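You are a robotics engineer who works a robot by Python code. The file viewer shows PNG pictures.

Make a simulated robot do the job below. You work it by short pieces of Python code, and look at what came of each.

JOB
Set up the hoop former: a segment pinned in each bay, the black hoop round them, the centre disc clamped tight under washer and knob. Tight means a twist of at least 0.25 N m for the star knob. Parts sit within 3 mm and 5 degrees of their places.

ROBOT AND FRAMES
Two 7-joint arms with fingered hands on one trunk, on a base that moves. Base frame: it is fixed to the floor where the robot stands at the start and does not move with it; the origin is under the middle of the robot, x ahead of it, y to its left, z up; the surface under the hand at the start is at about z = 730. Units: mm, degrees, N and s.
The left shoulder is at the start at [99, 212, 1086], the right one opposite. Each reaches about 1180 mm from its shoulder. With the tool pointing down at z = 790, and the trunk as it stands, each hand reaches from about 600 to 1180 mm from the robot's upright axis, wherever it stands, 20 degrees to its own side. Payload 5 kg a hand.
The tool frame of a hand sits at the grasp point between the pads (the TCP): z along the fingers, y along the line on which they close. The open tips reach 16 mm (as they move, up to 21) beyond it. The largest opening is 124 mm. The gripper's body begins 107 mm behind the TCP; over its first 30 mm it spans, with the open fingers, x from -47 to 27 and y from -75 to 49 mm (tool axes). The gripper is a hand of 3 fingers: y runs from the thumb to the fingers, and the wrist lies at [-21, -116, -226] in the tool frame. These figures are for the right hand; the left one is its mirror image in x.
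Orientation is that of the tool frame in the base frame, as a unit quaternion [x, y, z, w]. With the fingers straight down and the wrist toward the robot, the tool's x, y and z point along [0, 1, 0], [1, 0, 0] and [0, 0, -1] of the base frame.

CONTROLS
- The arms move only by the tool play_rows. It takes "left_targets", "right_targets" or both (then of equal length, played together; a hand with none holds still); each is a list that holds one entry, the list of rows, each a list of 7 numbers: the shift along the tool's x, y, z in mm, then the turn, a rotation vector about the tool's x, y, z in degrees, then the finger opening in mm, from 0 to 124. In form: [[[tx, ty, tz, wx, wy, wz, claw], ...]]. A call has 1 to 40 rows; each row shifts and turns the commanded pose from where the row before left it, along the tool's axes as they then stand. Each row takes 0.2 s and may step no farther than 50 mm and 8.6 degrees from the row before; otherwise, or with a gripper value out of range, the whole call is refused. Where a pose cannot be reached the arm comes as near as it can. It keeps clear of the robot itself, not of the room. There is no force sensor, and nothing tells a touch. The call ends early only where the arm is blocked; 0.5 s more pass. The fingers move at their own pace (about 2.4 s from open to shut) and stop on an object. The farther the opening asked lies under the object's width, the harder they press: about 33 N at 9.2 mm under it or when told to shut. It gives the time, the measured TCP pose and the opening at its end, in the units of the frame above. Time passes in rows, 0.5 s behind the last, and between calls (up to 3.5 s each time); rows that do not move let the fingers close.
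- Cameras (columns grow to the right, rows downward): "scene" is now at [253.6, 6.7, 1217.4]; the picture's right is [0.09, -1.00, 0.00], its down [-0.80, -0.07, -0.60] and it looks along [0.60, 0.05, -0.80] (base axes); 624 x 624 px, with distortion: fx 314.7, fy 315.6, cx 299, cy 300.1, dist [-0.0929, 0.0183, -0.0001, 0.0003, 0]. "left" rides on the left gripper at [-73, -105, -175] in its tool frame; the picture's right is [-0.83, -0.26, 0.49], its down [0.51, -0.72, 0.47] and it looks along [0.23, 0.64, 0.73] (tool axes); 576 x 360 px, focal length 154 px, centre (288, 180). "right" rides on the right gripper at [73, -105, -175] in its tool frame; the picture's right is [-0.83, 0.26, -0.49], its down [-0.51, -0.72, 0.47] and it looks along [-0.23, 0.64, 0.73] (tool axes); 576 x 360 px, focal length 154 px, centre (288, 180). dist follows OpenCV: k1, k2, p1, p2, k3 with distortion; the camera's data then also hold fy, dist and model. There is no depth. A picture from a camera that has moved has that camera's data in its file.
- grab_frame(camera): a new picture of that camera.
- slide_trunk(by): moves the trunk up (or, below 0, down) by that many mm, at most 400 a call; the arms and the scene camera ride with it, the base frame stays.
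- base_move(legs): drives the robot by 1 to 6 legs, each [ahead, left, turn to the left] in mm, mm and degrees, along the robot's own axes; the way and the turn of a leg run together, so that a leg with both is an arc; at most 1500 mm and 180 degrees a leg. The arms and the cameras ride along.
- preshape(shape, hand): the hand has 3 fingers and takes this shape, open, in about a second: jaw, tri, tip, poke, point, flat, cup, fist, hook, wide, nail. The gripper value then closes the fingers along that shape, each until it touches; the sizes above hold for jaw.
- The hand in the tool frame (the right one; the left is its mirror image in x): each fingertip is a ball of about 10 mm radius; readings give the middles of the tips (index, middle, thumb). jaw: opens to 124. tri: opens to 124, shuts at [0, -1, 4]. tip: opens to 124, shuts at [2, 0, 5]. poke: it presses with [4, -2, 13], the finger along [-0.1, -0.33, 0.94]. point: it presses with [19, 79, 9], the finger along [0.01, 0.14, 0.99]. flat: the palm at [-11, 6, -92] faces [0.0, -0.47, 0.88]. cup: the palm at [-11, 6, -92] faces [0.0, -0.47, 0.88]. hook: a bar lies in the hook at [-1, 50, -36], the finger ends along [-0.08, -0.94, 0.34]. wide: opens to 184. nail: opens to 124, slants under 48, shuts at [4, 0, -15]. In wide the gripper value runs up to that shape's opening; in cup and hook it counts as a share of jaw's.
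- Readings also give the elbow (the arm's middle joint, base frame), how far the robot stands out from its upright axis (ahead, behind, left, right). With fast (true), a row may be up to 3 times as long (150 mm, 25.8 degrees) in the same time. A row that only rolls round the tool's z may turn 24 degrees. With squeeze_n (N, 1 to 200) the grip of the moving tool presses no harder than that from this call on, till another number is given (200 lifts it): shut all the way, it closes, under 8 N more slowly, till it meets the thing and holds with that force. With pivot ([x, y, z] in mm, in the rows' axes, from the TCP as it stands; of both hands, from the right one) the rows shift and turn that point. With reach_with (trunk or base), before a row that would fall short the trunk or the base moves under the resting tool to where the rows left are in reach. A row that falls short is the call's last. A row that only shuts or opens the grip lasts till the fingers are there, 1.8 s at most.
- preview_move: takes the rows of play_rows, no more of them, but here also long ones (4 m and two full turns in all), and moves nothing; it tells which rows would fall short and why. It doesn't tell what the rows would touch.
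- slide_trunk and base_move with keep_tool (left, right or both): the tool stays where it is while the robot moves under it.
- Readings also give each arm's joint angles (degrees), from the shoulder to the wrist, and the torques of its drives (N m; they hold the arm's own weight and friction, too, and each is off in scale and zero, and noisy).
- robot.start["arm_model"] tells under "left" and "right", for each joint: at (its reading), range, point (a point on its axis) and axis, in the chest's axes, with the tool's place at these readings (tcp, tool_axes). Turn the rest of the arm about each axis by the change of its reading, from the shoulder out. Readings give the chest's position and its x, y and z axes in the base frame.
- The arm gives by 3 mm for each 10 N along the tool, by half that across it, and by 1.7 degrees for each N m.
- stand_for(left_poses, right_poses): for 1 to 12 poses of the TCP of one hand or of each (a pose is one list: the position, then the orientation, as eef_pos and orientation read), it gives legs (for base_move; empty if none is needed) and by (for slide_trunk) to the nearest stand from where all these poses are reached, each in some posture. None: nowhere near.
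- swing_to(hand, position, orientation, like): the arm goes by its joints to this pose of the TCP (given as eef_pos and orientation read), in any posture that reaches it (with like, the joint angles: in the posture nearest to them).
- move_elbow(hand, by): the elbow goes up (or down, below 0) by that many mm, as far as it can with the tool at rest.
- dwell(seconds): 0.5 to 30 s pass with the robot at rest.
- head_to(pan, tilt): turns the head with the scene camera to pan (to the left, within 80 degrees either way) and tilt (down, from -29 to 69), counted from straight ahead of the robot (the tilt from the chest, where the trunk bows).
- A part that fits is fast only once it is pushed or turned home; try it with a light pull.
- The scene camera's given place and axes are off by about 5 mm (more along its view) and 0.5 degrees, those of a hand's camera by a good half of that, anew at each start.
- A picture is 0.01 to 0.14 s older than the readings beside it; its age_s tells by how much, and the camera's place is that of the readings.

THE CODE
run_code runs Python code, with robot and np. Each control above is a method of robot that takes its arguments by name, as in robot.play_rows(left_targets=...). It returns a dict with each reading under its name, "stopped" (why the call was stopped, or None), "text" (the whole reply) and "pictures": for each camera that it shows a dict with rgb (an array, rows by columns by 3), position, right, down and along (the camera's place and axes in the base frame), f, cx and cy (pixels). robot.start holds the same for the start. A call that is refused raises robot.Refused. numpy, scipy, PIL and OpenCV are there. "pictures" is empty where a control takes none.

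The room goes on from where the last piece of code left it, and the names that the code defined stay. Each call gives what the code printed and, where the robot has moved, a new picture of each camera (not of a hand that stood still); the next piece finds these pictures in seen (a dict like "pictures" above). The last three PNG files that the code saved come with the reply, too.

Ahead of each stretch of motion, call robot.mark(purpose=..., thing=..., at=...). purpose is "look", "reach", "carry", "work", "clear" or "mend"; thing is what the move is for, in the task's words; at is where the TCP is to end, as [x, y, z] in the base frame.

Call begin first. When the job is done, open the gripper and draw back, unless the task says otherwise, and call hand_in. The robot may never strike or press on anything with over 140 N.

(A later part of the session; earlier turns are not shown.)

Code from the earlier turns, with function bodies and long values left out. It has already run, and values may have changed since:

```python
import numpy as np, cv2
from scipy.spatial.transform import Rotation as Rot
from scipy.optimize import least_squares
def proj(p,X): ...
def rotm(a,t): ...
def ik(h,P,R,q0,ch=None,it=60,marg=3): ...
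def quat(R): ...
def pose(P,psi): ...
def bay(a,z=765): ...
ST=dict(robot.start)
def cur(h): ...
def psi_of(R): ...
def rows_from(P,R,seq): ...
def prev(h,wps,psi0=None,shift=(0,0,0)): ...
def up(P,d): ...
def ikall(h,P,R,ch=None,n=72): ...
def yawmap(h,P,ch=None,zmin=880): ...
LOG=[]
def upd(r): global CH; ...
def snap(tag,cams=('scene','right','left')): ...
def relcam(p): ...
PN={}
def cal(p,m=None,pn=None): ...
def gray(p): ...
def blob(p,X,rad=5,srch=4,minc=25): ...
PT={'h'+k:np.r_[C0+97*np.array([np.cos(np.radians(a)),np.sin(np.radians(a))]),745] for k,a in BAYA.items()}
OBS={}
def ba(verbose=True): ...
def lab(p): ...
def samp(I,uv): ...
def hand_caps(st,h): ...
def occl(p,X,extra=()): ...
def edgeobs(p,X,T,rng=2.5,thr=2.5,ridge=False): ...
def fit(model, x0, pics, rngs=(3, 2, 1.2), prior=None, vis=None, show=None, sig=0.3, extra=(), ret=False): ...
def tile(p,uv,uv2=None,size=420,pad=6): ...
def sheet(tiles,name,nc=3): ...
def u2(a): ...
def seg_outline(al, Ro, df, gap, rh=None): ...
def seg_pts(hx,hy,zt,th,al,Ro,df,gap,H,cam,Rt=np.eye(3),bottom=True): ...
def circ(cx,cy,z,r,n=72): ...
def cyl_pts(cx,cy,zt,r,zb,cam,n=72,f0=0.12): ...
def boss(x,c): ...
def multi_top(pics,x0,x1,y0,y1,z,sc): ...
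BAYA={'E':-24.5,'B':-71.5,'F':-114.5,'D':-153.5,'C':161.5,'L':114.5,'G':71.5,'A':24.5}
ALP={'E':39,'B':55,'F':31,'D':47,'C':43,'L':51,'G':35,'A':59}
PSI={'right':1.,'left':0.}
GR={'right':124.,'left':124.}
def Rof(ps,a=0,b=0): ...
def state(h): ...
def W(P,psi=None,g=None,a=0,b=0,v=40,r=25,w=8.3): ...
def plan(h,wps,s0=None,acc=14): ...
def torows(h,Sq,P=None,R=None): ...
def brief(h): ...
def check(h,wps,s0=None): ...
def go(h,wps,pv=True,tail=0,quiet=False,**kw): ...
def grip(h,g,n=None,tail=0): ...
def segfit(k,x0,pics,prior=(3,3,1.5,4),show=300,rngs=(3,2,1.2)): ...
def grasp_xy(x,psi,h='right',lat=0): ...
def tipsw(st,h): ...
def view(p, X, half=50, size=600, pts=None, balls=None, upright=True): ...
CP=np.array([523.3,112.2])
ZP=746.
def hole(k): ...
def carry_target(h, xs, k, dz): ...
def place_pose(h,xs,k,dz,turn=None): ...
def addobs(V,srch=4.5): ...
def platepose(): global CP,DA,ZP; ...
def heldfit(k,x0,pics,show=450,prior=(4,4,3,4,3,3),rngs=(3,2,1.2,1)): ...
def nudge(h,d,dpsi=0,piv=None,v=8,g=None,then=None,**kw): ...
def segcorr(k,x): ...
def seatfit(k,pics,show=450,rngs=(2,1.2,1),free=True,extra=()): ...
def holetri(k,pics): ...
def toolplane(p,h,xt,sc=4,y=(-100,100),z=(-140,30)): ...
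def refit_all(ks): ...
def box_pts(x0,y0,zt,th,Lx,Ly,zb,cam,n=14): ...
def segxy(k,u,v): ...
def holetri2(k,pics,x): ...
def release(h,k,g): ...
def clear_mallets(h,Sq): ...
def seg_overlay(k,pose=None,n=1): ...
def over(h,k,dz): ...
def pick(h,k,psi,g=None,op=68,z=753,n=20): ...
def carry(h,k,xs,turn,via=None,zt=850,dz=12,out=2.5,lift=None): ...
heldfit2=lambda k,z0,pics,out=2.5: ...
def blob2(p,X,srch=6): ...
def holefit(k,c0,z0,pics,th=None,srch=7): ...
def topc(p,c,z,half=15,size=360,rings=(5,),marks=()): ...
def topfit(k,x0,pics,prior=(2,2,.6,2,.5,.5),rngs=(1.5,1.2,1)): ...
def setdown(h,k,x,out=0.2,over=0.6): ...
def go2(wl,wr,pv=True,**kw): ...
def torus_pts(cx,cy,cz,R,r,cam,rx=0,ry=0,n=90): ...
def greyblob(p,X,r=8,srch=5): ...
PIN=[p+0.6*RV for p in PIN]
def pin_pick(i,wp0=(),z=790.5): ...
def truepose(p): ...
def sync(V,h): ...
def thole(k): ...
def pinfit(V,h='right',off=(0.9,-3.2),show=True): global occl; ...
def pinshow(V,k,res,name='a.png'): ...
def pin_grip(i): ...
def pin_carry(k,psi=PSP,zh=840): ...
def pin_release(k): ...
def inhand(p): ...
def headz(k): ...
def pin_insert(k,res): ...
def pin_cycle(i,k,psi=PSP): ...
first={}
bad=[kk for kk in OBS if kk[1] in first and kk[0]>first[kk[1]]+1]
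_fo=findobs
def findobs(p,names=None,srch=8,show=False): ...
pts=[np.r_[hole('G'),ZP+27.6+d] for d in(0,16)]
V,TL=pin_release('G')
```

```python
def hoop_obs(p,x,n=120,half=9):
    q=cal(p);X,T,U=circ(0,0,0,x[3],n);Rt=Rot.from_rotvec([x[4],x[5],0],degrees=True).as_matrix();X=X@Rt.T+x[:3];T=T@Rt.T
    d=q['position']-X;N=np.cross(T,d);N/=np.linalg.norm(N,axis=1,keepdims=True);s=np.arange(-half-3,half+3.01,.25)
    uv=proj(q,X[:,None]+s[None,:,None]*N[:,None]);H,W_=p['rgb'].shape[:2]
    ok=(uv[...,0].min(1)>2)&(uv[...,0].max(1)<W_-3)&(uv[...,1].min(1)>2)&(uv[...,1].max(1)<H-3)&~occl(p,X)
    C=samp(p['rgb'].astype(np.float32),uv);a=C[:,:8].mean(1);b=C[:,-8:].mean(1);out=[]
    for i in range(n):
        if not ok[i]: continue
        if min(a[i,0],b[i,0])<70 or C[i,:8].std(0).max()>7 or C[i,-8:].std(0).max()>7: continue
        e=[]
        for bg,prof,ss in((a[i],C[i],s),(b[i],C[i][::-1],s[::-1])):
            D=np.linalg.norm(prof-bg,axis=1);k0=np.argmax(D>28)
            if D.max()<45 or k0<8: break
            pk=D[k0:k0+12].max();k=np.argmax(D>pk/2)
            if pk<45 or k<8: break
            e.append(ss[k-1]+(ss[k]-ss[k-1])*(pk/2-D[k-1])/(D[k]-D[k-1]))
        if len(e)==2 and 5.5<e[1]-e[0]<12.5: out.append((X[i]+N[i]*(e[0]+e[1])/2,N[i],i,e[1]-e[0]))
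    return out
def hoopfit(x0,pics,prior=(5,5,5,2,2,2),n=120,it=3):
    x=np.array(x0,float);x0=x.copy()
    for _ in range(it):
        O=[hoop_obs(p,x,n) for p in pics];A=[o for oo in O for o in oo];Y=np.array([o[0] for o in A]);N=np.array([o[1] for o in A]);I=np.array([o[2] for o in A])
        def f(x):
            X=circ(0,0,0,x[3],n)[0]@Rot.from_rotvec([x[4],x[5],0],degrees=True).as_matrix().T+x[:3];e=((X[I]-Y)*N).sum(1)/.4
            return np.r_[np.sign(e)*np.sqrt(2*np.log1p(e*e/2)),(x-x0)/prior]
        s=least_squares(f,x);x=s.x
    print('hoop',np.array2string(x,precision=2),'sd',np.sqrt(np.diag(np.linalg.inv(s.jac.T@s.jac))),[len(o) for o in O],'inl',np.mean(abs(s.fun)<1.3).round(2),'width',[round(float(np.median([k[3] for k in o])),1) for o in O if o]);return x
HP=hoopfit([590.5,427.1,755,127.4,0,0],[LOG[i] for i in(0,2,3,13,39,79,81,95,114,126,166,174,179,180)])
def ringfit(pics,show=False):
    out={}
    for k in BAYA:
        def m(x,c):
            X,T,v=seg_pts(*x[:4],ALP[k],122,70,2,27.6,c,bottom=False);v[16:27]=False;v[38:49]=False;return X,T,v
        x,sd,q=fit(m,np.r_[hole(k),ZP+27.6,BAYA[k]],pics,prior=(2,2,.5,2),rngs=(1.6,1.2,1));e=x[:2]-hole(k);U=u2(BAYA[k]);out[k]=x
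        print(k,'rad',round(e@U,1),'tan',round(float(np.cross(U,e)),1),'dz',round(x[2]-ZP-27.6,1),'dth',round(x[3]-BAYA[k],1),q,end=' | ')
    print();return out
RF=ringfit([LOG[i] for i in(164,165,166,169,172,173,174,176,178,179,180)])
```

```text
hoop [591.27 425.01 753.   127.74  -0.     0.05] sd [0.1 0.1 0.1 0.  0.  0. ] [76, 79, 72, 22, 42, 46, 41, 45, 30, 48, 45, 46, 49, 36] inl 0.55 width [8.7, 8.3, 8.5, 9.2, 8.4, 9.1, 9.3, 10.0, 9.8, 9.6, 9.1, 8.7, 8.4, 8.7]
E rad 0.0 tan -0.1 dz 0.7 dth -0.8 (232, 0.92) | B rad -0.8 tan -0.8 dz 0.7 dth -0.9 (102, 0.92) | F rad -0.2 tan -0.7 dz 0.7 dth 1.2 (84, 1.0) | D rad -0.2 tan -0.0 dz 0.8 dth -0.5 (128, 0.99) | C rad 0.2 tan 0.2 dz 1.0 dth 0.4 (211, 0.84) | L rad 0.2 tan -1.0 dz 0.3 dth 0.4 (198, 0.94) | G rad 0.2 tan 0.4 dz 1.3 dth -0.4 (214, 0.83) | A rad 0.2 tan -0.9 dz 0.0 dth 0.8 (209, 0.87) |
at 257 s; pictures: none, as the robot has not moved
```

```python
AT=-30.
def hoop_tcp(h,c,z,ang,back=0,zt=3.,R_=None):
    # ang: direction from the hoop centre to the LEFT hand's point
    R_=R_ or HP[3];a=ang if h=='left' else ang-180;ps=a-180 if h=='left' else a+180
    R=Rof(ps,AT);P=np.r_[np.array(c)+R_*u2(a),z]
    return P-R@[(3 if h=='left' else -3),0,zt+back],ps
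Pr,psr=hoop_tcp('right',HP[:2],HP[2],103,back=85);print(Pr,psr,hoop_tcp('left',HP[:2],HP[2],103,back=85))
s=state('right')
robot.mark(purpose='reach',thing='black hoop',at=[*hoop_tcp('right',HP[:2],HP[2],103)[0]])
go('right',[W([*s[:2],835],v=22,r=20),W(Pr+[0,10,8],psr,110,a=AT,r=10)])
upd(robot.preshape(shape='jaw',hand='right'));upd(robot.preshape(shape='jaw',hand='left'));GR['left']=GR['right']=124
V=snap('hoverH');addobs(V);ba(False);platepose();sync(V,'right');sync(V,'left')
HP=hoopfit(HP,list(V.values())+[LOG[i] for i in(2,180,174)])
```

```text
[627.  257.  829.2] 103 (array([549.7, 591.7, 829.2]), -77)
right t 259.5 state [626.  267.2 836.2 103.4 -30.    0.1] w 81.6 tips [[0.1, 50.7, 5.3], [-13.3, -4.2, -57.7], [0.1, -51.7, 3.8]] q [109.4, 11.2, -75.8, 67.5, 129.5, -55.2, -67.9] tq [52.26, -0.65, 16.29, 7.97, 1.64, 0.42, 0.32] elb [407.4, -271.0, 959.5]
median px 0.11 bad []
plate [523.2 108.9] 747.9 dang 0.0
 sync right [626.1 266.9 836.2] [ 0.2 -0.2 -0. ] n 1
 sync left [557.  572.8 830.7] [ 0.6 -1.   1.1] n 1
hoop [590.88 424.81 753.1  127.8    0.21   0.06] sd [0.1 0.1 0.1 0.1 0.  0.1] [53, 14, 46, 80, 38, 47] inl 0.56 width [8.6, 9.4, 10.4, 8.3, 8.9, 8.7]
at 262 s; pictures: scene, right, left
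```

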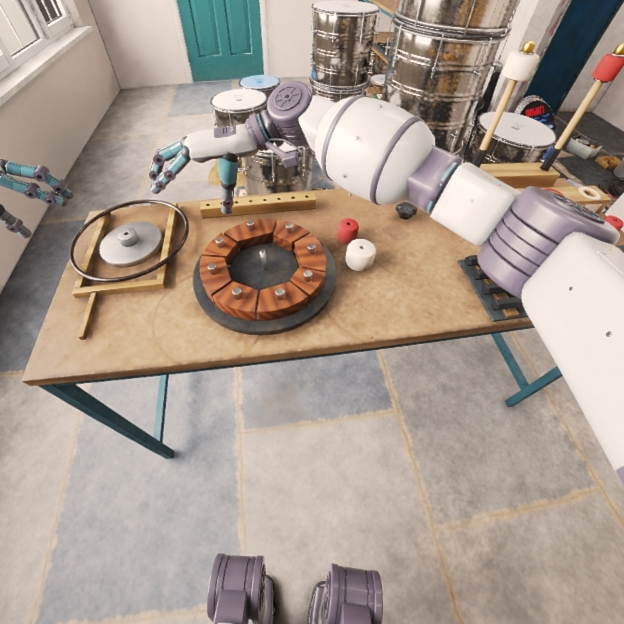

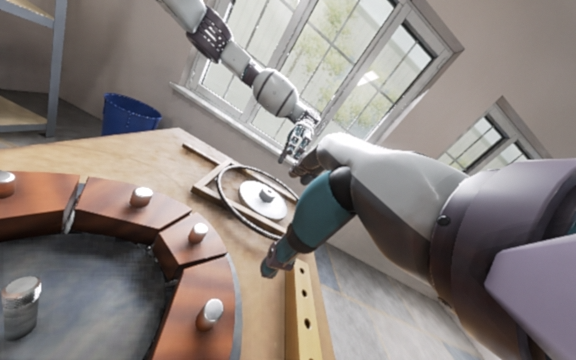

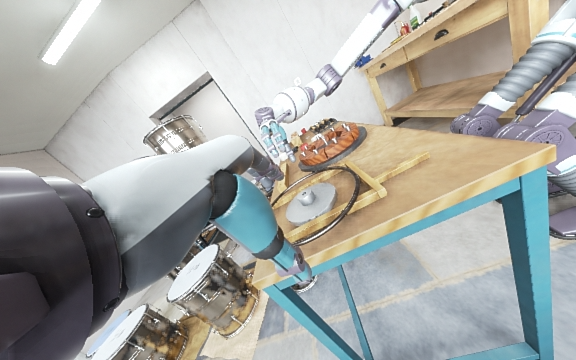

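```python
HP[:2]=[591,425.3];HP[2]=753.3
def hw(h,c,z,ang,back=0,g=None,**kw):
    P,ps=hoop_tcp(h,c,z,ang,back);return W(P,ps,g,a=AT,**kw)
go2([hw('left',HP[:2],HP[2],103,60,30,v=10,r=10),hw('left',HP[:2],HP[2],103,18,18,v=10)],[hw('right',HP[:2],HP[2],103,60,30,v=10,r=10),hw('right',HP[:2],HP[2],103,18,18,v=10)])
V=snap('preH');addobs(V);ba(False);sync(V,'right');sync(V,'left')
H2=hoopfit(HP,list(V.values())+[LOG[i] for i in(2,180,174)])
def tube_in(h,x):
    P,R=cur(h);X=circ(0,0,0,x[3],3600)[0]@Rot.from_rotvec([x[4],x[5],0],degrees=True).as_matrix().T+x[:3];Y=(X-P)@R;Y=Y[np.linalg.norm(Y,axis=1)<100];return Y[abs(Y[:,0]).argmin()]
def hoopviews(V,x,name='a.png',half=45):
    TL=[];X=circ(0,0,0,x[3],90)[0]@Rot.from_rotvec([x[4],x[5],0],degrees=True).as_matrix().T+x[:3]
    for h in('left','right'):
        for c in('scene',h): TL.append(view(V[c],cur(h)[0]+[0,0,-10],half,380,pts=X,balls=tipsw(ST,h)))
    sheet(TL,name,4)
print(tube_in('left',H2),tube_in('right',H2));hoopviews(V,H2)
```

```text
left t 264.4 state [557.8 558.7 769.4 -77.2 -30.1  -0. ] w 18.1 tips [[-8.0, 17.1, 5.5], [15.5, 18.2, 4.8], [0.4, -18.0, 3.0]] q [84.3, 69.5, -51.4, 61.8, 146.1, -85.9, -96.6] tq [28.05, 27.82, 15.49, 2.01, 1.82, -0.67, 0.07] elb [109.5, 648.9, 971.6]
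right t 264.4 state [618.7 289.6 770.3 102.7 -29.9   0.2] w 20.1 tips [[7.8, 17.0, 5.1], [-15.7, 18.7, 4.9], [0.1, -19.1, 2.9]] q [105.8, 8.8, -77.5, 65.0, 128.8, -52.4, -71.5] tq [51.06, -2.09, 15.39, 8.06, 1.83, 0.3, 0.43] elb [398.8, -252.7, 925.3]
median px 0.11 bad []
 sync right [618.5 289.2 771.2] [-0.2 -0.4  0.9] n 1
 sync left [556.7 558.  771.4] [-1.1 -0.7  2. ] n 1
hoop [590.74 424.8  753.15 127.76   0.1    0.04] sd [0.1 0.1 0.1 0.1 0.  0.1] [34, 13, 32, 78, 41, 50] inl 0.56 width [8.4, 11.2, 8.2, 8.3, 8.9, 9.0]
[ 0.1 -0.7 20.5] [ 0.1  0.1 21.1]
at 264 s; pictures: scene, right, left, a.png
```

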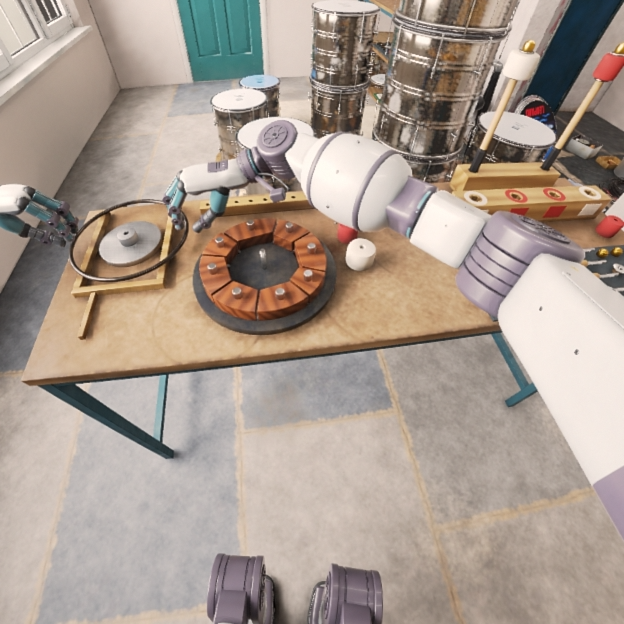

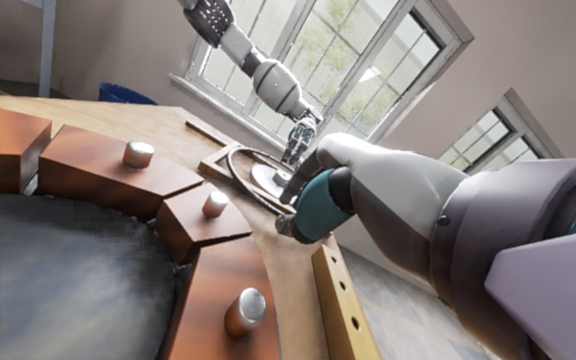

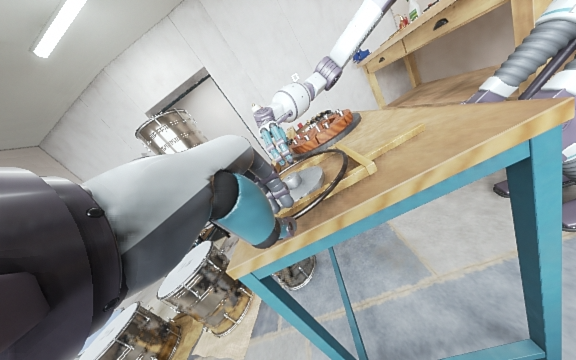

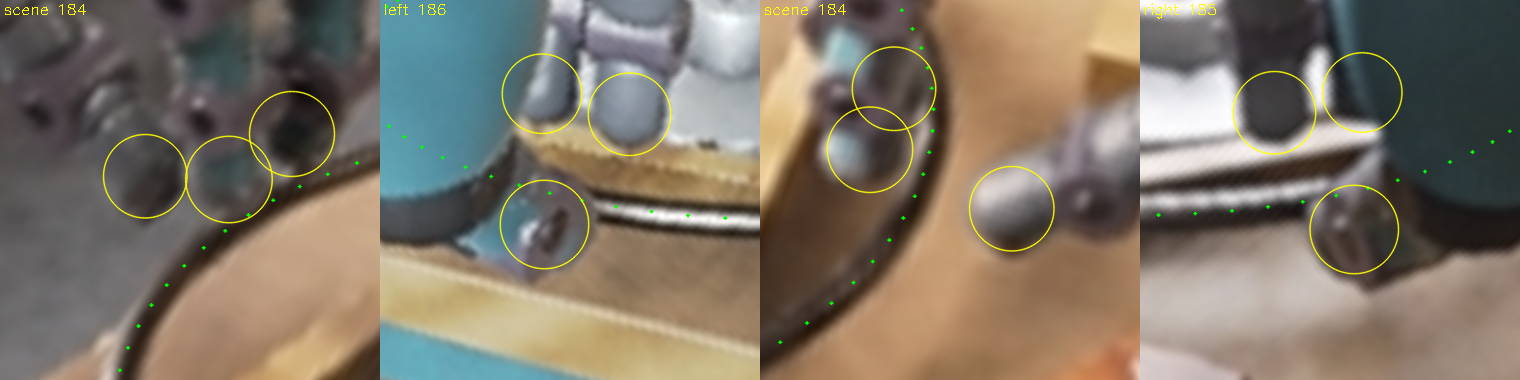

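```python
brief('left');brief('right')
def adv(h,d,g=None,v=6):
    s=state(h);P,R=cur(h);return W(P+R@np.array(d,float),s[3],g,s[4],s[5],v=v)
robot.mark(purpose='reach',thing='black hoop',at=[*hoop_tcp('right',HP[:2],HP[2],103)[0]])
go2([adv('left',[0,-0.8,17.7])],[adv('right',[0,0.1,18.2])])
V=snap('atH');addobs(V);ba(False);sync(V,'right');sync(V,'left')
H2=hoopfit(HP,list(V.values())+[LOG[i] for i in(2,180,174)])
print(tube_in('left',H2),tube_in('right',H2));hoopviews(V,H2,half=35)
```

```text
left t 264.4 state [556.7 558.  771.4 -77.2 -30.3   0. ] w 18.1 tips [[-8.0, 17.1, 5.5], [15.5, 18.2, 4.8], [0.4, -18.0, 3.0]] q [84.3, 69.5, -51.4, 61.8, 146.1, -85.9, -96.6] tq [28.05, 27.82, 15.49, 2.01, 1.82, -0.67, 0.07] elb [109.5, 648.9, 971.6]
right t 264.4 state [618.5 289.2 771.2 102.7 -29.9   0.2] w 20.1 tips [[7.8, 17.0, 5.1], [-15.7, 18.7, 4.9], [0.1, -19.1, 2.9]] q [105.8, 8.8, -77.5, 65.0, 128.8, -52.4, -71.5] tq [51.06, -2.09, 15.39, 8.06, 1.83, 0.3, 0.43] elb [398.8, -252.7, 925.3]
left t 265.6 state [558.5 551.5 755.  -77.3 -30.1   0.2] w 17.7 tips [[-8.1, 18.1, 5.4], [15.5, 18.2, 4.8], [0.6, -20.5, 2.9]] q [83.1, 68.7, -51.2, 61.9, 145.8, -84.9, -97.4] tq [27.25, 27.67, 15.0, 2.32, 1.82, -0.55, 0.09] elb [112.9, 646.9, 963.9]
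right t 265.6 state [616.7 299.1 756.3 102.7 -29.9   0.1] w 17.7 tips [[8.4, 17.4, 4.9], [-15.7, 18.7, 4.9], [0.1, -19.3, 1.9]] q [104.7, 7.6, -77.4, 63.7, 128.0, -52.2, -72.4] tq [48.7, -2.65, 15.86, 6.94, 1.22, 0.03, 0.55] elb [395.1, -245.0, 917.1]
median px 0.11 bad []
 sync right [616.  298.2 756.3] [-0.7 -0.9  0. ] n 1
 sync left [558.  551.2 755.6] [-0.5 -0.3  0.6] n 1
hoop [591.16 424.67 752.82 127.63   0.32   0.06] sd [0.1 0.1 0.1 0.1 0.1 0.1] [42, 13, 19, 81, 35, 53] inl 0.51 width [8.9, 10.7, 9.1, 8.2, 8.7, 8.7]
[0.  1.7 3.3] [-0.  -1.   4.3]
at 266 s; pictures: scene, right, left, a.png
```

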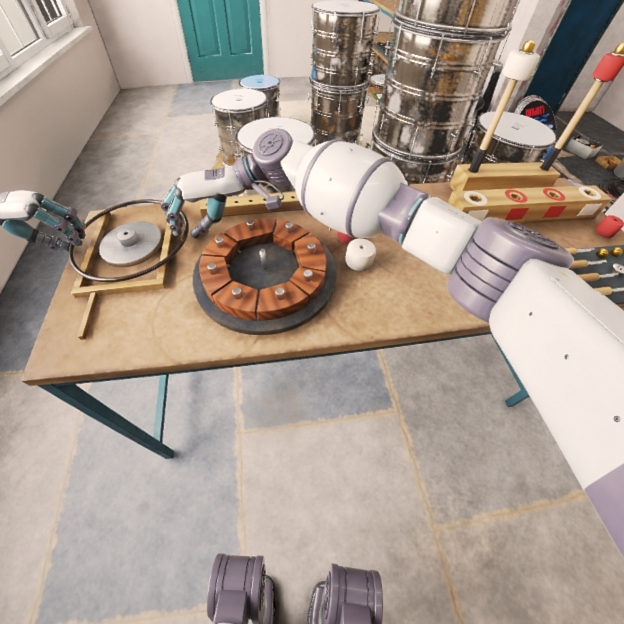

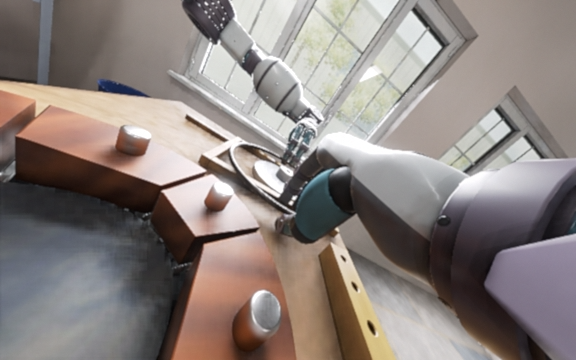

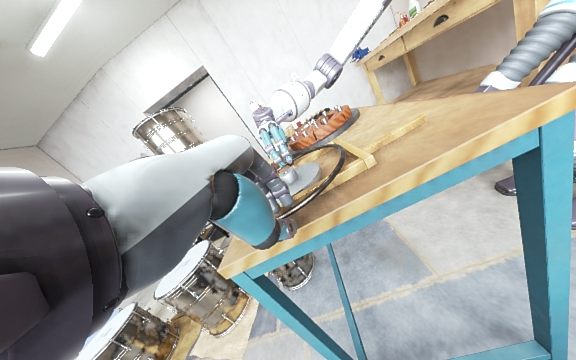

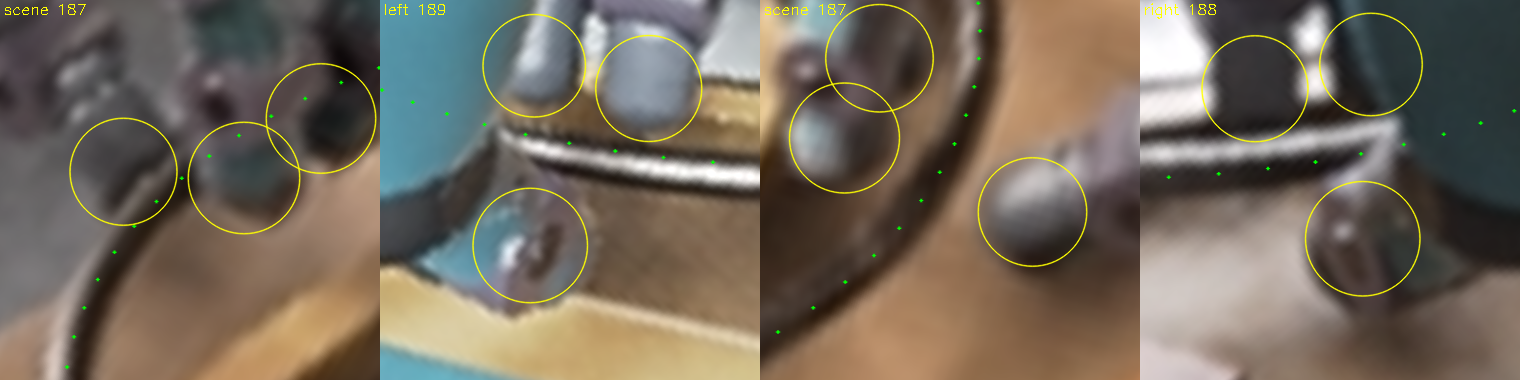

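```python
def grip2(g,n=None,rows=2):
    kw={} if n is None else {'squeeze_n':n}
    R_=[[[0,0,0,0,0,0,g]]*rows];upd(robot.play_rows(left_targets=R_,right_targets=R_,**kw));GR['left']=GR['right']=g
    for h in('left','right'): print(h,ST[h+'_width'],ST[h+'_fingertips'])
grip2(0,20)
tq0={h:np.array(ST[h+'_joint torques']) for h in('left','right')}
def mv(h,d,v=8,**kw):
    s=state(h);return W(s[:3]+d,s[3],None,s[4],s[5],v=v,**kw)
robot.mark(purpose='carry',thing='black hoop',at=[*hoop_tcp('right',CP,ZP+33,90)[0]])
go2([mv('left',[0,0,22])],[mv('right',[0,0,22])])
for h in tq0: print(h,np.array(ST[h+'_joint torques'])-tq0[h])
V=snap('liftH');addobs(V);ba(False);sync(V,'right');sync(V,'left')
H3=hoopfit(H2+[0,0,22,0,0,0],list(V.values()),prior=(4,4,4,.1,2,2))
print(tube_in('left',H3),tube_in('right',H3));hoopviews(V,H3,half=35)
```

```text
left 9.0 [[-9.1, 11.4, 4.2], [15.5, 12.1, 5.5], [-0.7, -14.3, 2.6]]
right 4.8 [[6.7, 10.4, 5.0], [-15.4, 11.8, 4.3], [0.0, -12.6, 3.5]]
left t 268.5 state [560.1 551.3 775.4 -77.2 -30.1  -0. ] w 7.3 tips [[-8.0, 9.3, 5.3], [15.8, 11.4, 4.3], [0.0, -13.5, 1.8]] q [85.6, 70.0, -53.3, 63.2, 146.9, -84.6, -96.1] tq [28.95, 29.03, 15.96, 0.6, 1.77, -0.61, 0.18] elb [108.9, 652.5, 977.5]
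right t 268.5 state [616.6 299.2 776.4 102.7 -30.    0.2] w 4.6 tips [[6.7, 10.4, 5.0], [-15.5, 12.4, 3.7], [0.0, -12.6, 3.5]] q [106.3, 8.1, -77.9, 64.9, 128.8, -51.9, -70.9] tq [52.86, 1.45, 17.15, 5.32, 1.82, 0.15, 0.3] elb [402.9, -243.4, 929.9]
left [ 2.2  0.6  1.8 -0.   0.7 -0.1  0.1]
right [ 2.9  0.8  0.4 -0.2  0.9 -0.2  0.1]
median px 0.11 bad []
 sync right [615.9 299.6 776.3] [-0.7  0.4 -0.1] n 1
 sync left [558.8 549.7 775.8] [-1.3 -1.6  0.4] n 0
hoop [591.2  424.46 773.46 127.62  -0.97  -0.13] sd [0.2 0.2 0.1 0.1 0.1 0.1] [50, 27, 24] inl 0.64 width [8.3, 10.5, 10.2]
[ 0.  -0.7  4.7] [ 0.  -0.6  0.4]
at 269 s; pictures: scene, right, left, a.png
```

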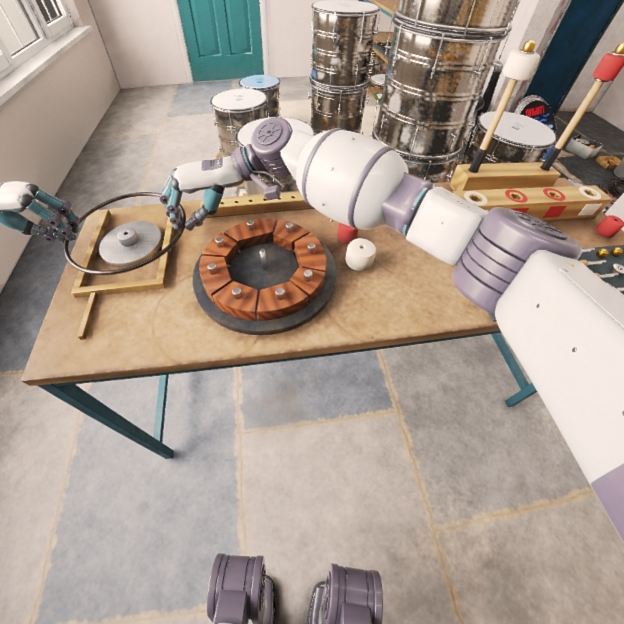

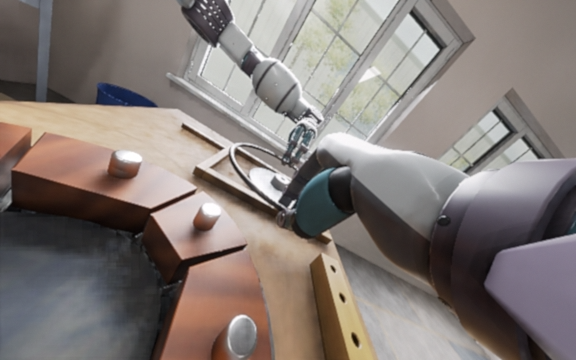

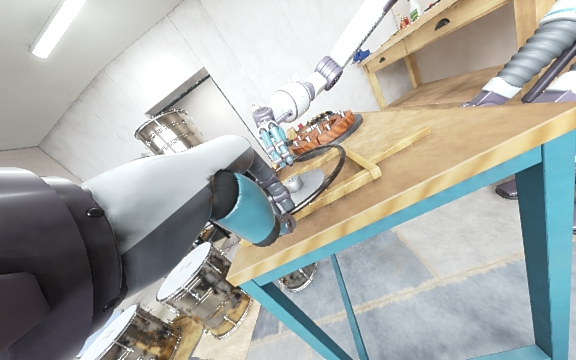

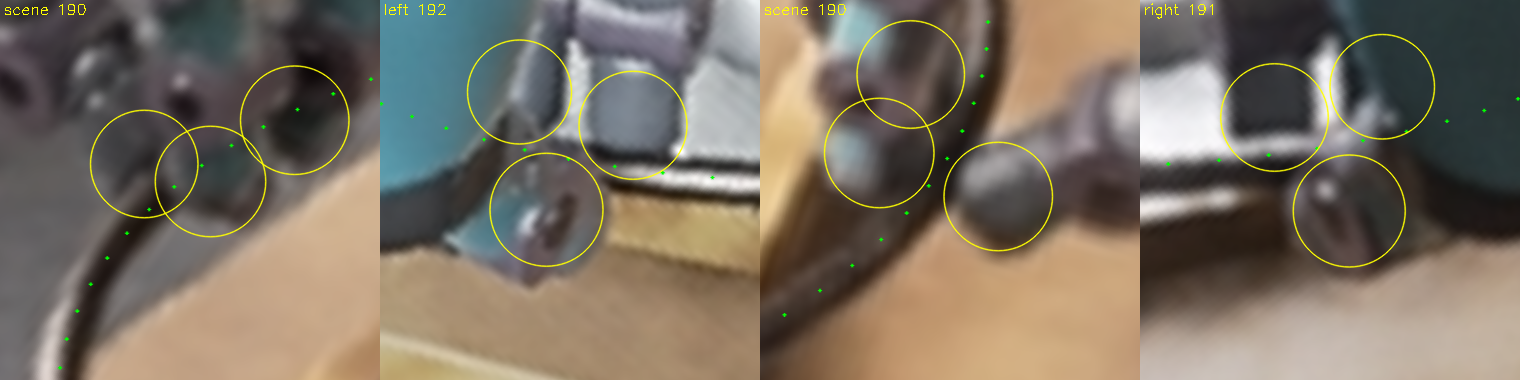

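```python
def rigid(c0,wps,gs=None,pv=True,dry=False,**kw):
    # move both hands rigidly with the hoop; wps: W(P=hoop centre, psi=turn from now)
    Sq=plan('right',wps,s0=np.r_[c0,0,0,0,0]);rows={}
    for h in('left','right'):
        P,R=cur(h);seq=[]
        for s in Sq:
            Rz=rotm([0,0,1],np.radians(s[3]))@rotm([1,0,0],np.radians(s[4]))@rotm([0,1,0],np.radians(s[5]));seq.append((s[:3]+Rz@(P-c0),Rz@R,GR[h]))
        rows[h]=rows_from(P,R,seq)
    print(len(Sq),'rows')
    if pv:
        t=robot.preview_move(left_targets=[rows['left']],right_targets=[rows['right']])['text'].split('\n')[0]
        if 'every row' not in t: raise RuntimeError(t)
    if dry: return
    r=upd(robot.play_rows(left_targets=[rows['left']],right_targets=[rows['right']],**kw))
    for h in rows: PSI[h]+=Sq[-1,3];brief(h)
    if r.get('stopped'): raise RuntimeError(r['stopped'])
c0=H3[:3].copy()
rigid(c0,[W([*c0[:2],836],0,0,v=18,r=35),W([*CP,836],-13,v=26,r=25),W([*CP,800],v=12)])
V=snap('overH');addobs(V);ba(False);sync(V,'right');sync(V,'left')
```

```text
19 rows
left t 272.7 state [520.3 239.5 801.6 -89.5 -29.8  -0.3] w 6.6 tips [[-9.0, 9.1, 4.5], [14.9, 11.4, 4.2], [-1.9, -12.7, 3.5]] q [86.1, 65.3, -55.7, 98.6, 138.3, -63.2, -78.2] tq [31.26, 19.31, 18.62, 3.21, 1.76, 0.12, 0.18] elb [137.7, 631.2, 953.8]
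right t 272.7 state [521.1 -20.  802.   90.1 -30.   -0. ] w 4.2 tips [[6.7, 10.4, 5.0], [-16.8, 11.9, 4.0], [0.0, -12.6, 3.5]] q [100.8, 51.1, -74.7, 106.0, 129.0, -42.9, -63.5] tq [39.79, 9.49, 19.49, 5.54, 1.63, 0.46, 0.5] elb [245.2, -562.7, 953.1]
median px 0.11 bad []
 sync right [521.4 -19.1 803.3] [0.3 0.9 1.3] n 3
 sync left [521.9 239.  802.2] [ 1.6 -0.5  0.6] n 0
at 273 s; pictures: scene, right, left
```

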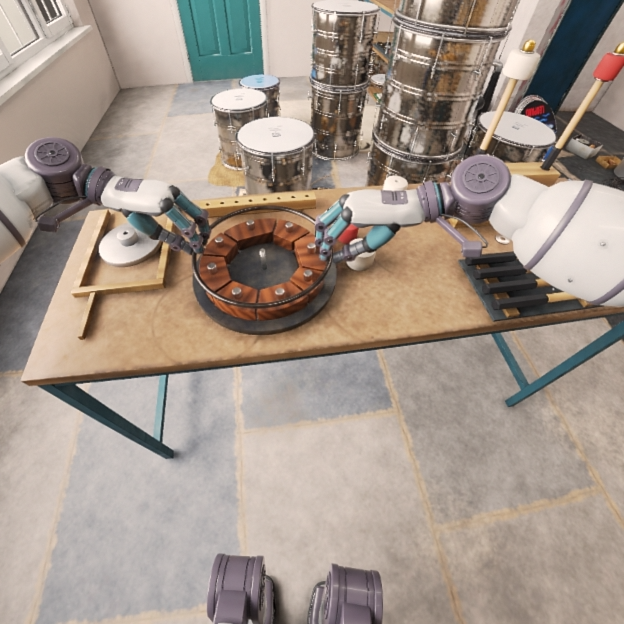

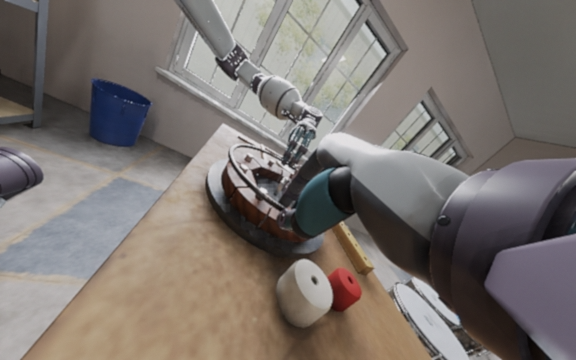

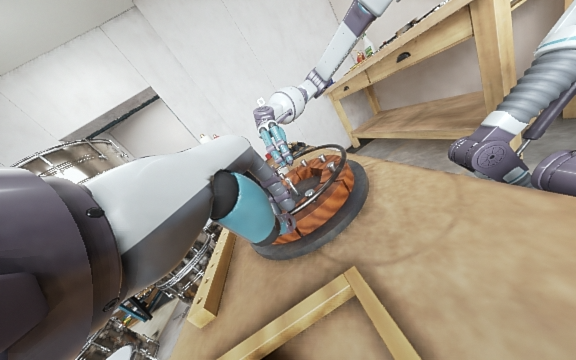

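```python
PLm,sd,q=fit(lambda x,c:cyl_pts(*x,c,f0=0.3),[*CP,ZP,143,732],[LOG[i] for i in(0,3,4,6,7,13,15,21,39,45)],rngs=(2,1.2,1));print('plate',PLm,q,CP,ZP)
def refine_cam(p,extra=(),ring=True):
    # pose of one picture from the plate rim and the segment tops
    def model(c):
        X,T,v=cyl_pts(*PLm,c,n=120,f0=.3);d=X-c;tt=(ZP+28.3-c[2])/d[:,2];hit=c[:2]+d[:,:2]*tt[:,None]
        far=((X[:,:2]-CP)*(c[:2]-CP)).sum(1)<0.15*143*np.linalg.norm(c[:2]-CP)
        v=v&~(far&(np.linalg.norm(hit-CP,axis=1)<130));Xs,Ts,vs=[X],[T],[v]
        if ring:
            for k in BAYA:
                X,T,v=seg_pts(*RF[k][:2],ZP+28.3,RF[k][3],ALP[k],122,70,2,28.3,c,bottom=False);v[16:27]=False;v[38:49]=False;Xs.append(X);Ts.append(T);vs.append(v)
        return np.vstack(Xs),np.vstack(Ts),np.concatenate(vs)
    sp=np.array([.6,.6,.6,.06,.06,.06]);pn=PN.get(p['id'],np.zeros(6)).copy();ks=[k for i,k in OBS if i==p['id']]
    for rg in(2,1.2,1):
        PN[p['id']]=pn;X,T,v=model(cal(p)['position']);o,n,ok,g=edgeobs(p,X,T,rg);ok&=v&~occl(p,X,extra)
        def f(x):
            q=cal(p,pn=x);e=((proj(q,X[ok])-o[ok])*n[ok]).sum(1)/.6
            if ks: e=np.r_[e,((proj(q,np.array([PT[k] for k in ks]))-np.array([OBS[p['id'],k] for k in ks]))/.25).ravel()]
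            return np.r_[np.sign(e)*np.sqrt(.5*np.log1p(e*e/.5)),x/sp]
        pn=least_squares(f,pn).x
    PN[p['id']]=pn;return ok.sum()
def hoopcaps(x):
    X=circ(*x[:3],x[3],36)[0];return [(X[i],X[(i+1)%36],7) for i in range(36)]
x0=np.array([524.6,109,800,127.65,0,0])
for p in V.values(): print(p['cam'],refine_cam(p,hoopcaps(x0)),PN[p['id']])
sync(V,'right');sync(V,'left')
H4=hoopfit(x0,list(V.values()),prior=(2,2,2,.05,1,2))
def torus2(x,c): return torus_pts(*x[:3],127.65,4.2,c,x[3],x[4],n=120)
xh,sd,q=fit(torus2,[*H4[:3],*H4[4:]],list(V.values()),prior=(2,2,2,1,2),rngs=(1.2,1,.8));print(xh,sd,q)
print(tube_in('left',H4),tube_in('right',H4))
X=circ(0,0,0,H4[3],60)[0]@Rot.from_rotvec([H4[4],H4[5],0],degrees=True).as_matrix().T+H4[:3]
sheet([view(V['scene'],[*CP,785],155,760,pts=X),view(V['left'],[470,140,790],110,760,pts=X)],'a.png')
```

```text
plate [523.2 108.8 746.1 143.  733.4] (444, 0.98) [523.2 108.9] 747.9027284824647
scene 210 [ 0.  -0.1 -0.8  0.  -0.   0. ]
right 123 [-0.  -0.5 -0.   0.   0.   0. ]
left 157 [-0.3 -0.2 -0.6  0.  -0.  -0. ]
 sync right [521.3 -19.3 803.5] [-0.  -0.2  0.2] n 3
 sync left [521.9 239.4 802.9] [-0.   0.4  0.6] n 0
hoop [526.66 108.84 797.59 127.64  -0.53  -0.27] sd [0.2 0.2 0.1 0.  0.1 0.1] [36, 20, 25] inl 0.49 width [9.6, 8.7, 11.0]
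[525.9 109.  798.4  -1.   -0.5] [0.1 0.1 0.1 0.  0. ] (394, 0.85)
[ 0.1 -0.6  7.1] [ 0.  -1.8  4.5]
at 273 s; pictures: a.png
```

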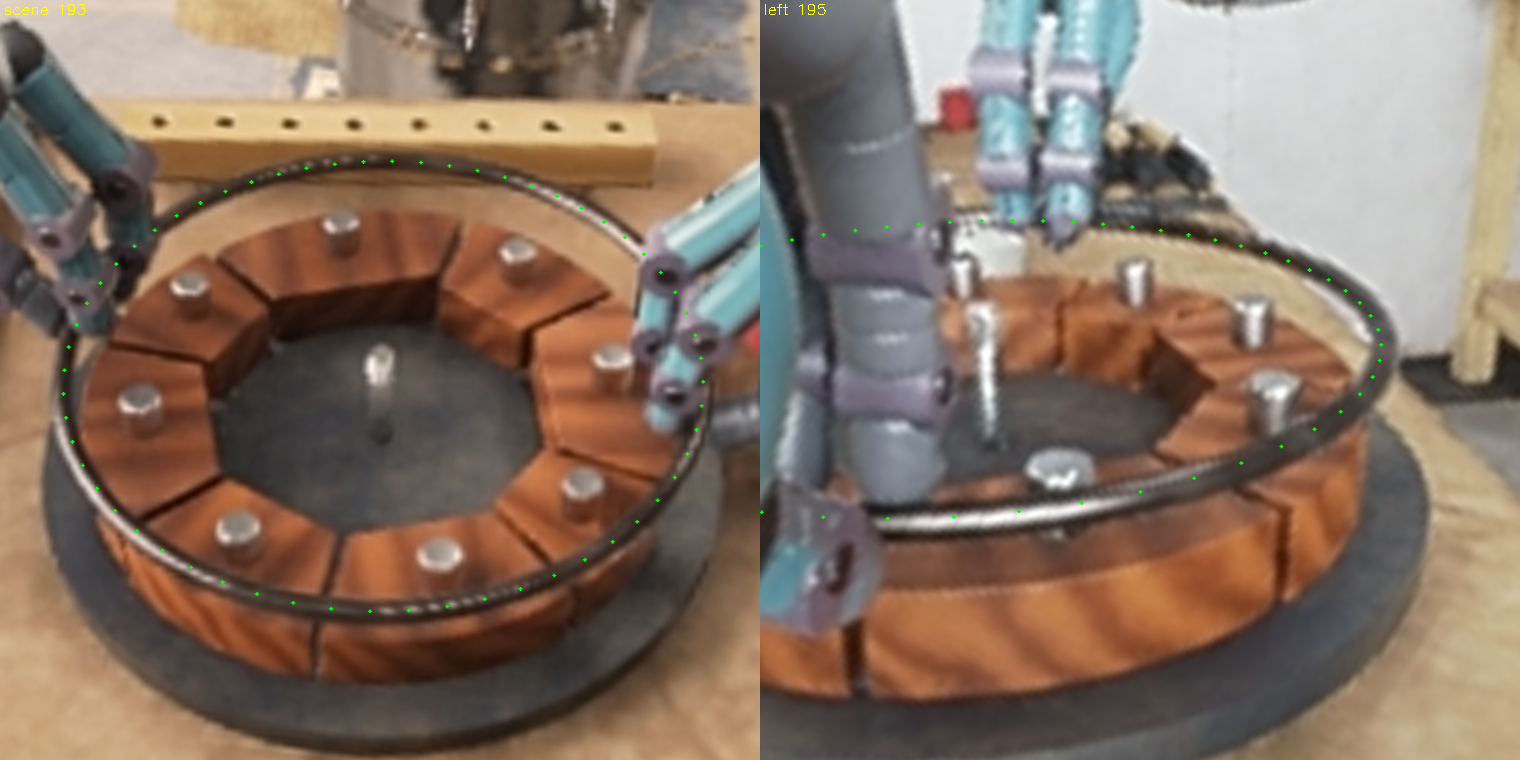

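```python
c0=np.array([526.0,108.9,798.2])
rigid(c0,[W([523.3,108.8,790],0,0,a=0.6,b=0.35,v=6,r=3),W([523.3,108.8,782.2],a=0.6,b=0.35,v=4)])
V=snap('lowH');addobs(V);ba(False)
x0=np.array([523.3,108.8,782.2,127.65,0,0])
for p in V.values(): print(p['cam'],refine_cam(p,hoopcaps(x0)),PN[p['id']])
sync(V,'right');sync(V,'left')
H5=hoopfit(x0,list(V.values()),prior=(2,2,2,.05,1,2))
xh,sd,q=fit(torus2,[*x0[:3],0,0],list(V.values()),prior=(2,2,2,1,2),rngs=(1.5,1.2,1,.8));print(xh,sd,q)
print(tipsw(ST,'left'),tipsw(ST,'right'))
X=circ(*x0[:4],60)[0]
sheet([view(V['scene'],[*CP,775],150,500,pts=X),view(V['left'],[470,140,780],100,500,pts=X),view(V['right'],[470,70,780],100,500,pts=X)],'a.png')
```

```text
4 rows
left t 273.8 state [520.9 239.7 787.7 -89.9 -29.3  -0.3] w 6.6 tips [[-9.0, 9.1, 4.5], [14.9, 11.4, 4.2], [-1.9, -12.7, 3.5]] q [85.4, 64.8, -56.0, 98.2, 137.6, -63.4, -79.0] tq [30.75, 19.03, 18.5, 3.95, 2.02, -0.03, 0.14] elb [138.6, 634.1, 951.0]
right t 273.8 state [519.9 -19.2 786.2  89.8 -30.5   0.6] w 4.0 tips [[6.7, 10.4, 5.0], [-15.7, 11.9, 4.5], [0.0, -12.6, 3.5]] q [99.7, 51.0, -75.5, 105.4, 130.2, -42.2, -65.5] tq [39.66, 9.31, 19.57, 7.67, 1.66, 0.6, 0.29] elb [246.6, -560.0, 950.7]
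median px 0.11 bad []
scene 174 [ 0.  -0.  -0.6  0.   0.   0. ]
right 98 [-0.1  0.4 -0.4 -0.   0.  -0. ]
left 139 [ 0.1  0.  -1.1  0.  -0.  -0. ]
 sync right [519.7 -18.8 786.1] [-0.2  0.4 -0.1] n 3
 sync left [520.4 238.9 788.7] [-0.5 -0.8  1. ] n 0
hoop [524.92 109.81 781.67 127.64   0.21  -0.23] sd [0.2 0.3 0.2 0.  0.1 0.1] [12, 14, 18] inl 0.72 width [8.3, 8.8, 9.2]
[524.1 109.  783.   -0.4  -0.2] [0.1 0.1 0.1 0.  0. ] (376, 0.86)
[[511.4 228.7 789.3]
 [535.3 226.8 790.6]
 [518.5 248.2 779.5]] [[513.   -7.3 787.1]
 [535.4  -6.2 788. ]
 [519.6 -27.9 776.7]]
at 274 s; pictures: scene, right, left, a.png
```

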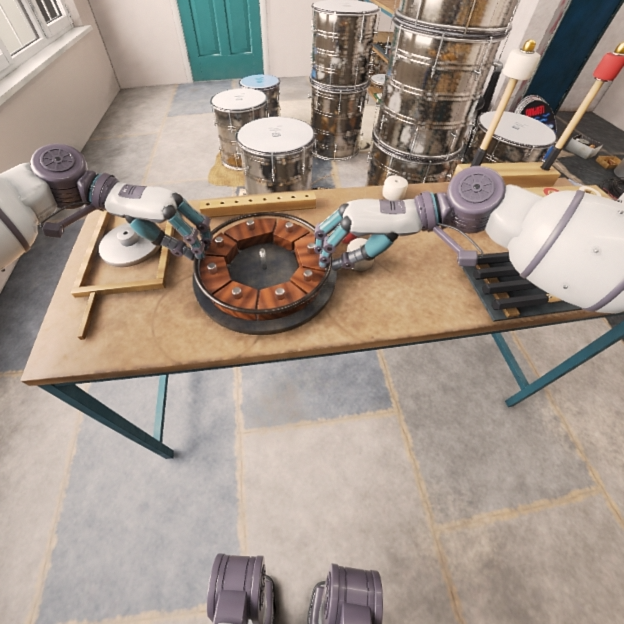

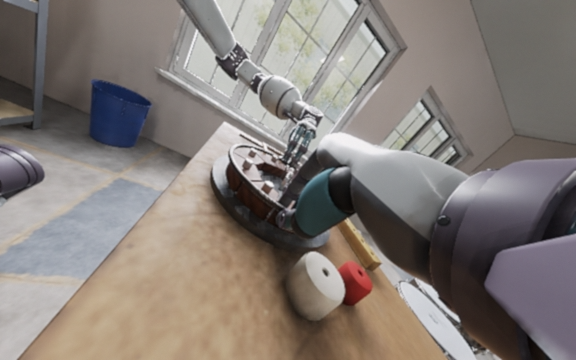

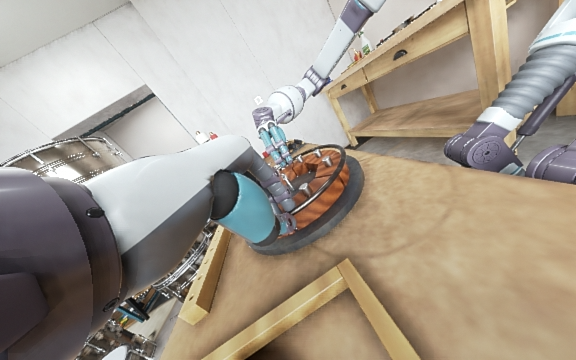

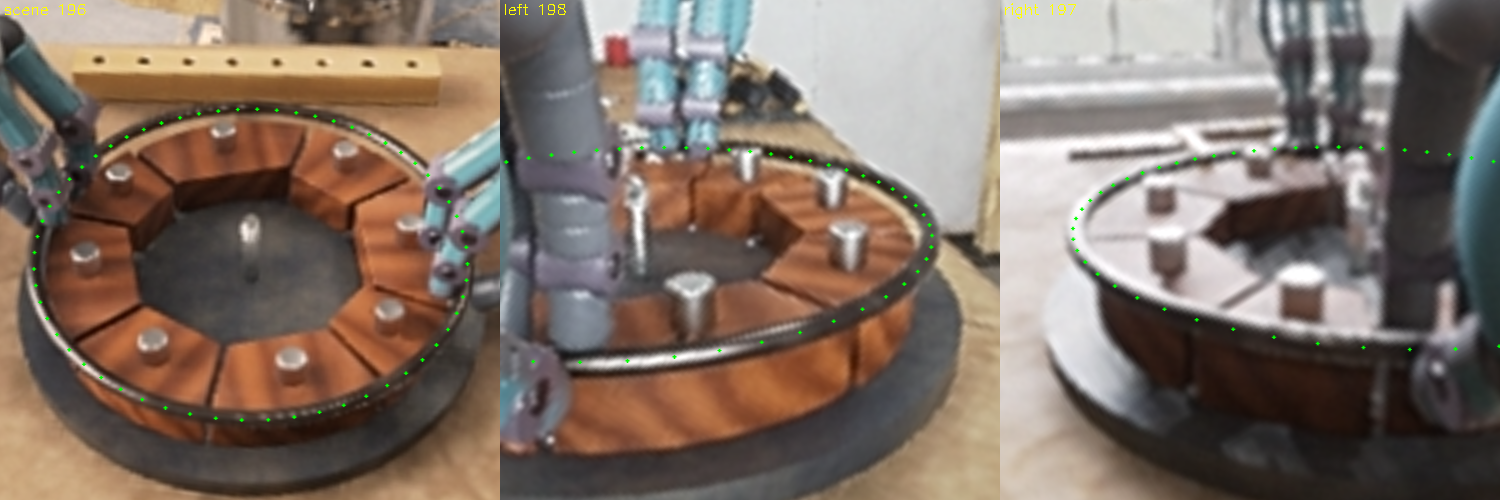

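```python
rows={}
for h,dz in(('left',20.5),('right',18.5)):
    P,R=cur(h);inw=np.r_[R[:2,1]/np.linalg.norm(R[:2,1]),0];seq=[]
    gs=[7+4*i for i in range(11)]
    for i,g in enumerate(gs+[47,47]):
        dy=10.5+g/2-12.9;f=np.clip((i-1)/10.5,0,1);f=f*f*(3-2*f)*.4+f*.6
        seq.append((P+R[:,1]*dy+inw*1.5+[-0.8,0,-dz*f],R,float(g)))
    Pe=seq[-1][0]
    for d in(1.5,3,4.5,6.5,9): seq.append((Pe-inw*d,R,47.))
    rows[h]=rows_from(P,R,seq)
print(robot.preview_move(left_targets=[rows['left']],right_targets=[rows['right']])['text'])
robot.mark(purpose='carry',thing='black hoop',at=[*seq[-1][0]])
r=upd(robot.play_rows(left_targets=[rows['left']],right_targets=[rows['right']]));GR['left']=GR['right']=47.
brief('left');brief('right')
V=snap('downH');addobs(V);ba(False)
x0=np.array([*CP,ZP+3.5,127.65,0,0]);X=circ(*x0[:4],60)[0]
sheet([view(V['scene'],[*CP,765],150,500,pts=X),view(V['left'],[470,140,765],100,500,pts=X),view(V['right'],[470,70,765],100,500,pts=X)],'a.png')
```

```text
every row is in reach
left fingertips at the last pose, as now bent (base frame): [[510.0, 217.0, 778.0], [534.0, 217.0, 779.0], [518.0, 238.0, 768.0]]
right fingertips at the last pose, as now bent (base frame): [[511.0, 2.0, 780.0], [534.0, 3.0, 781.0], [518.0, -19.0, 770.0]]
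left t 277.9 state [519.4 229.2 777.1 -90.1 -29.3  -0.2] w 47.6 tips [[-8.6, 33.2, 5.1], [15.7, 32.6, 4.7], [-0.1, -37.1, 3.1]] q [85.3, 64.1, -57.0, 98.4, 137.1, -62.1, -79.3] tq [29.37, 17.89, 17.34, 3.7, 1.72, -0.09, 0.15] elb [142.9, 630.1, 945.0]
right t 277.9 state [519.7 -10.6 778.3  89.9 -30.5   0.5] w 47.0 tips [[7.5, 33.1, 5.4], [-15.8, 33.3, 4.9], [0.1, -35.1, 3.0]] q [98.8, 49.9, -75.2, 105.1, 128.9, -41.7, -65.0] tq [38.02, 8.09, 18.88, 5.08, 1.21, 0.29, 0.48] elb [248.9, -557.0, 938.3]
median px 0.11 bad []
at 278 s; pictures: scene, right, left, a.png
```

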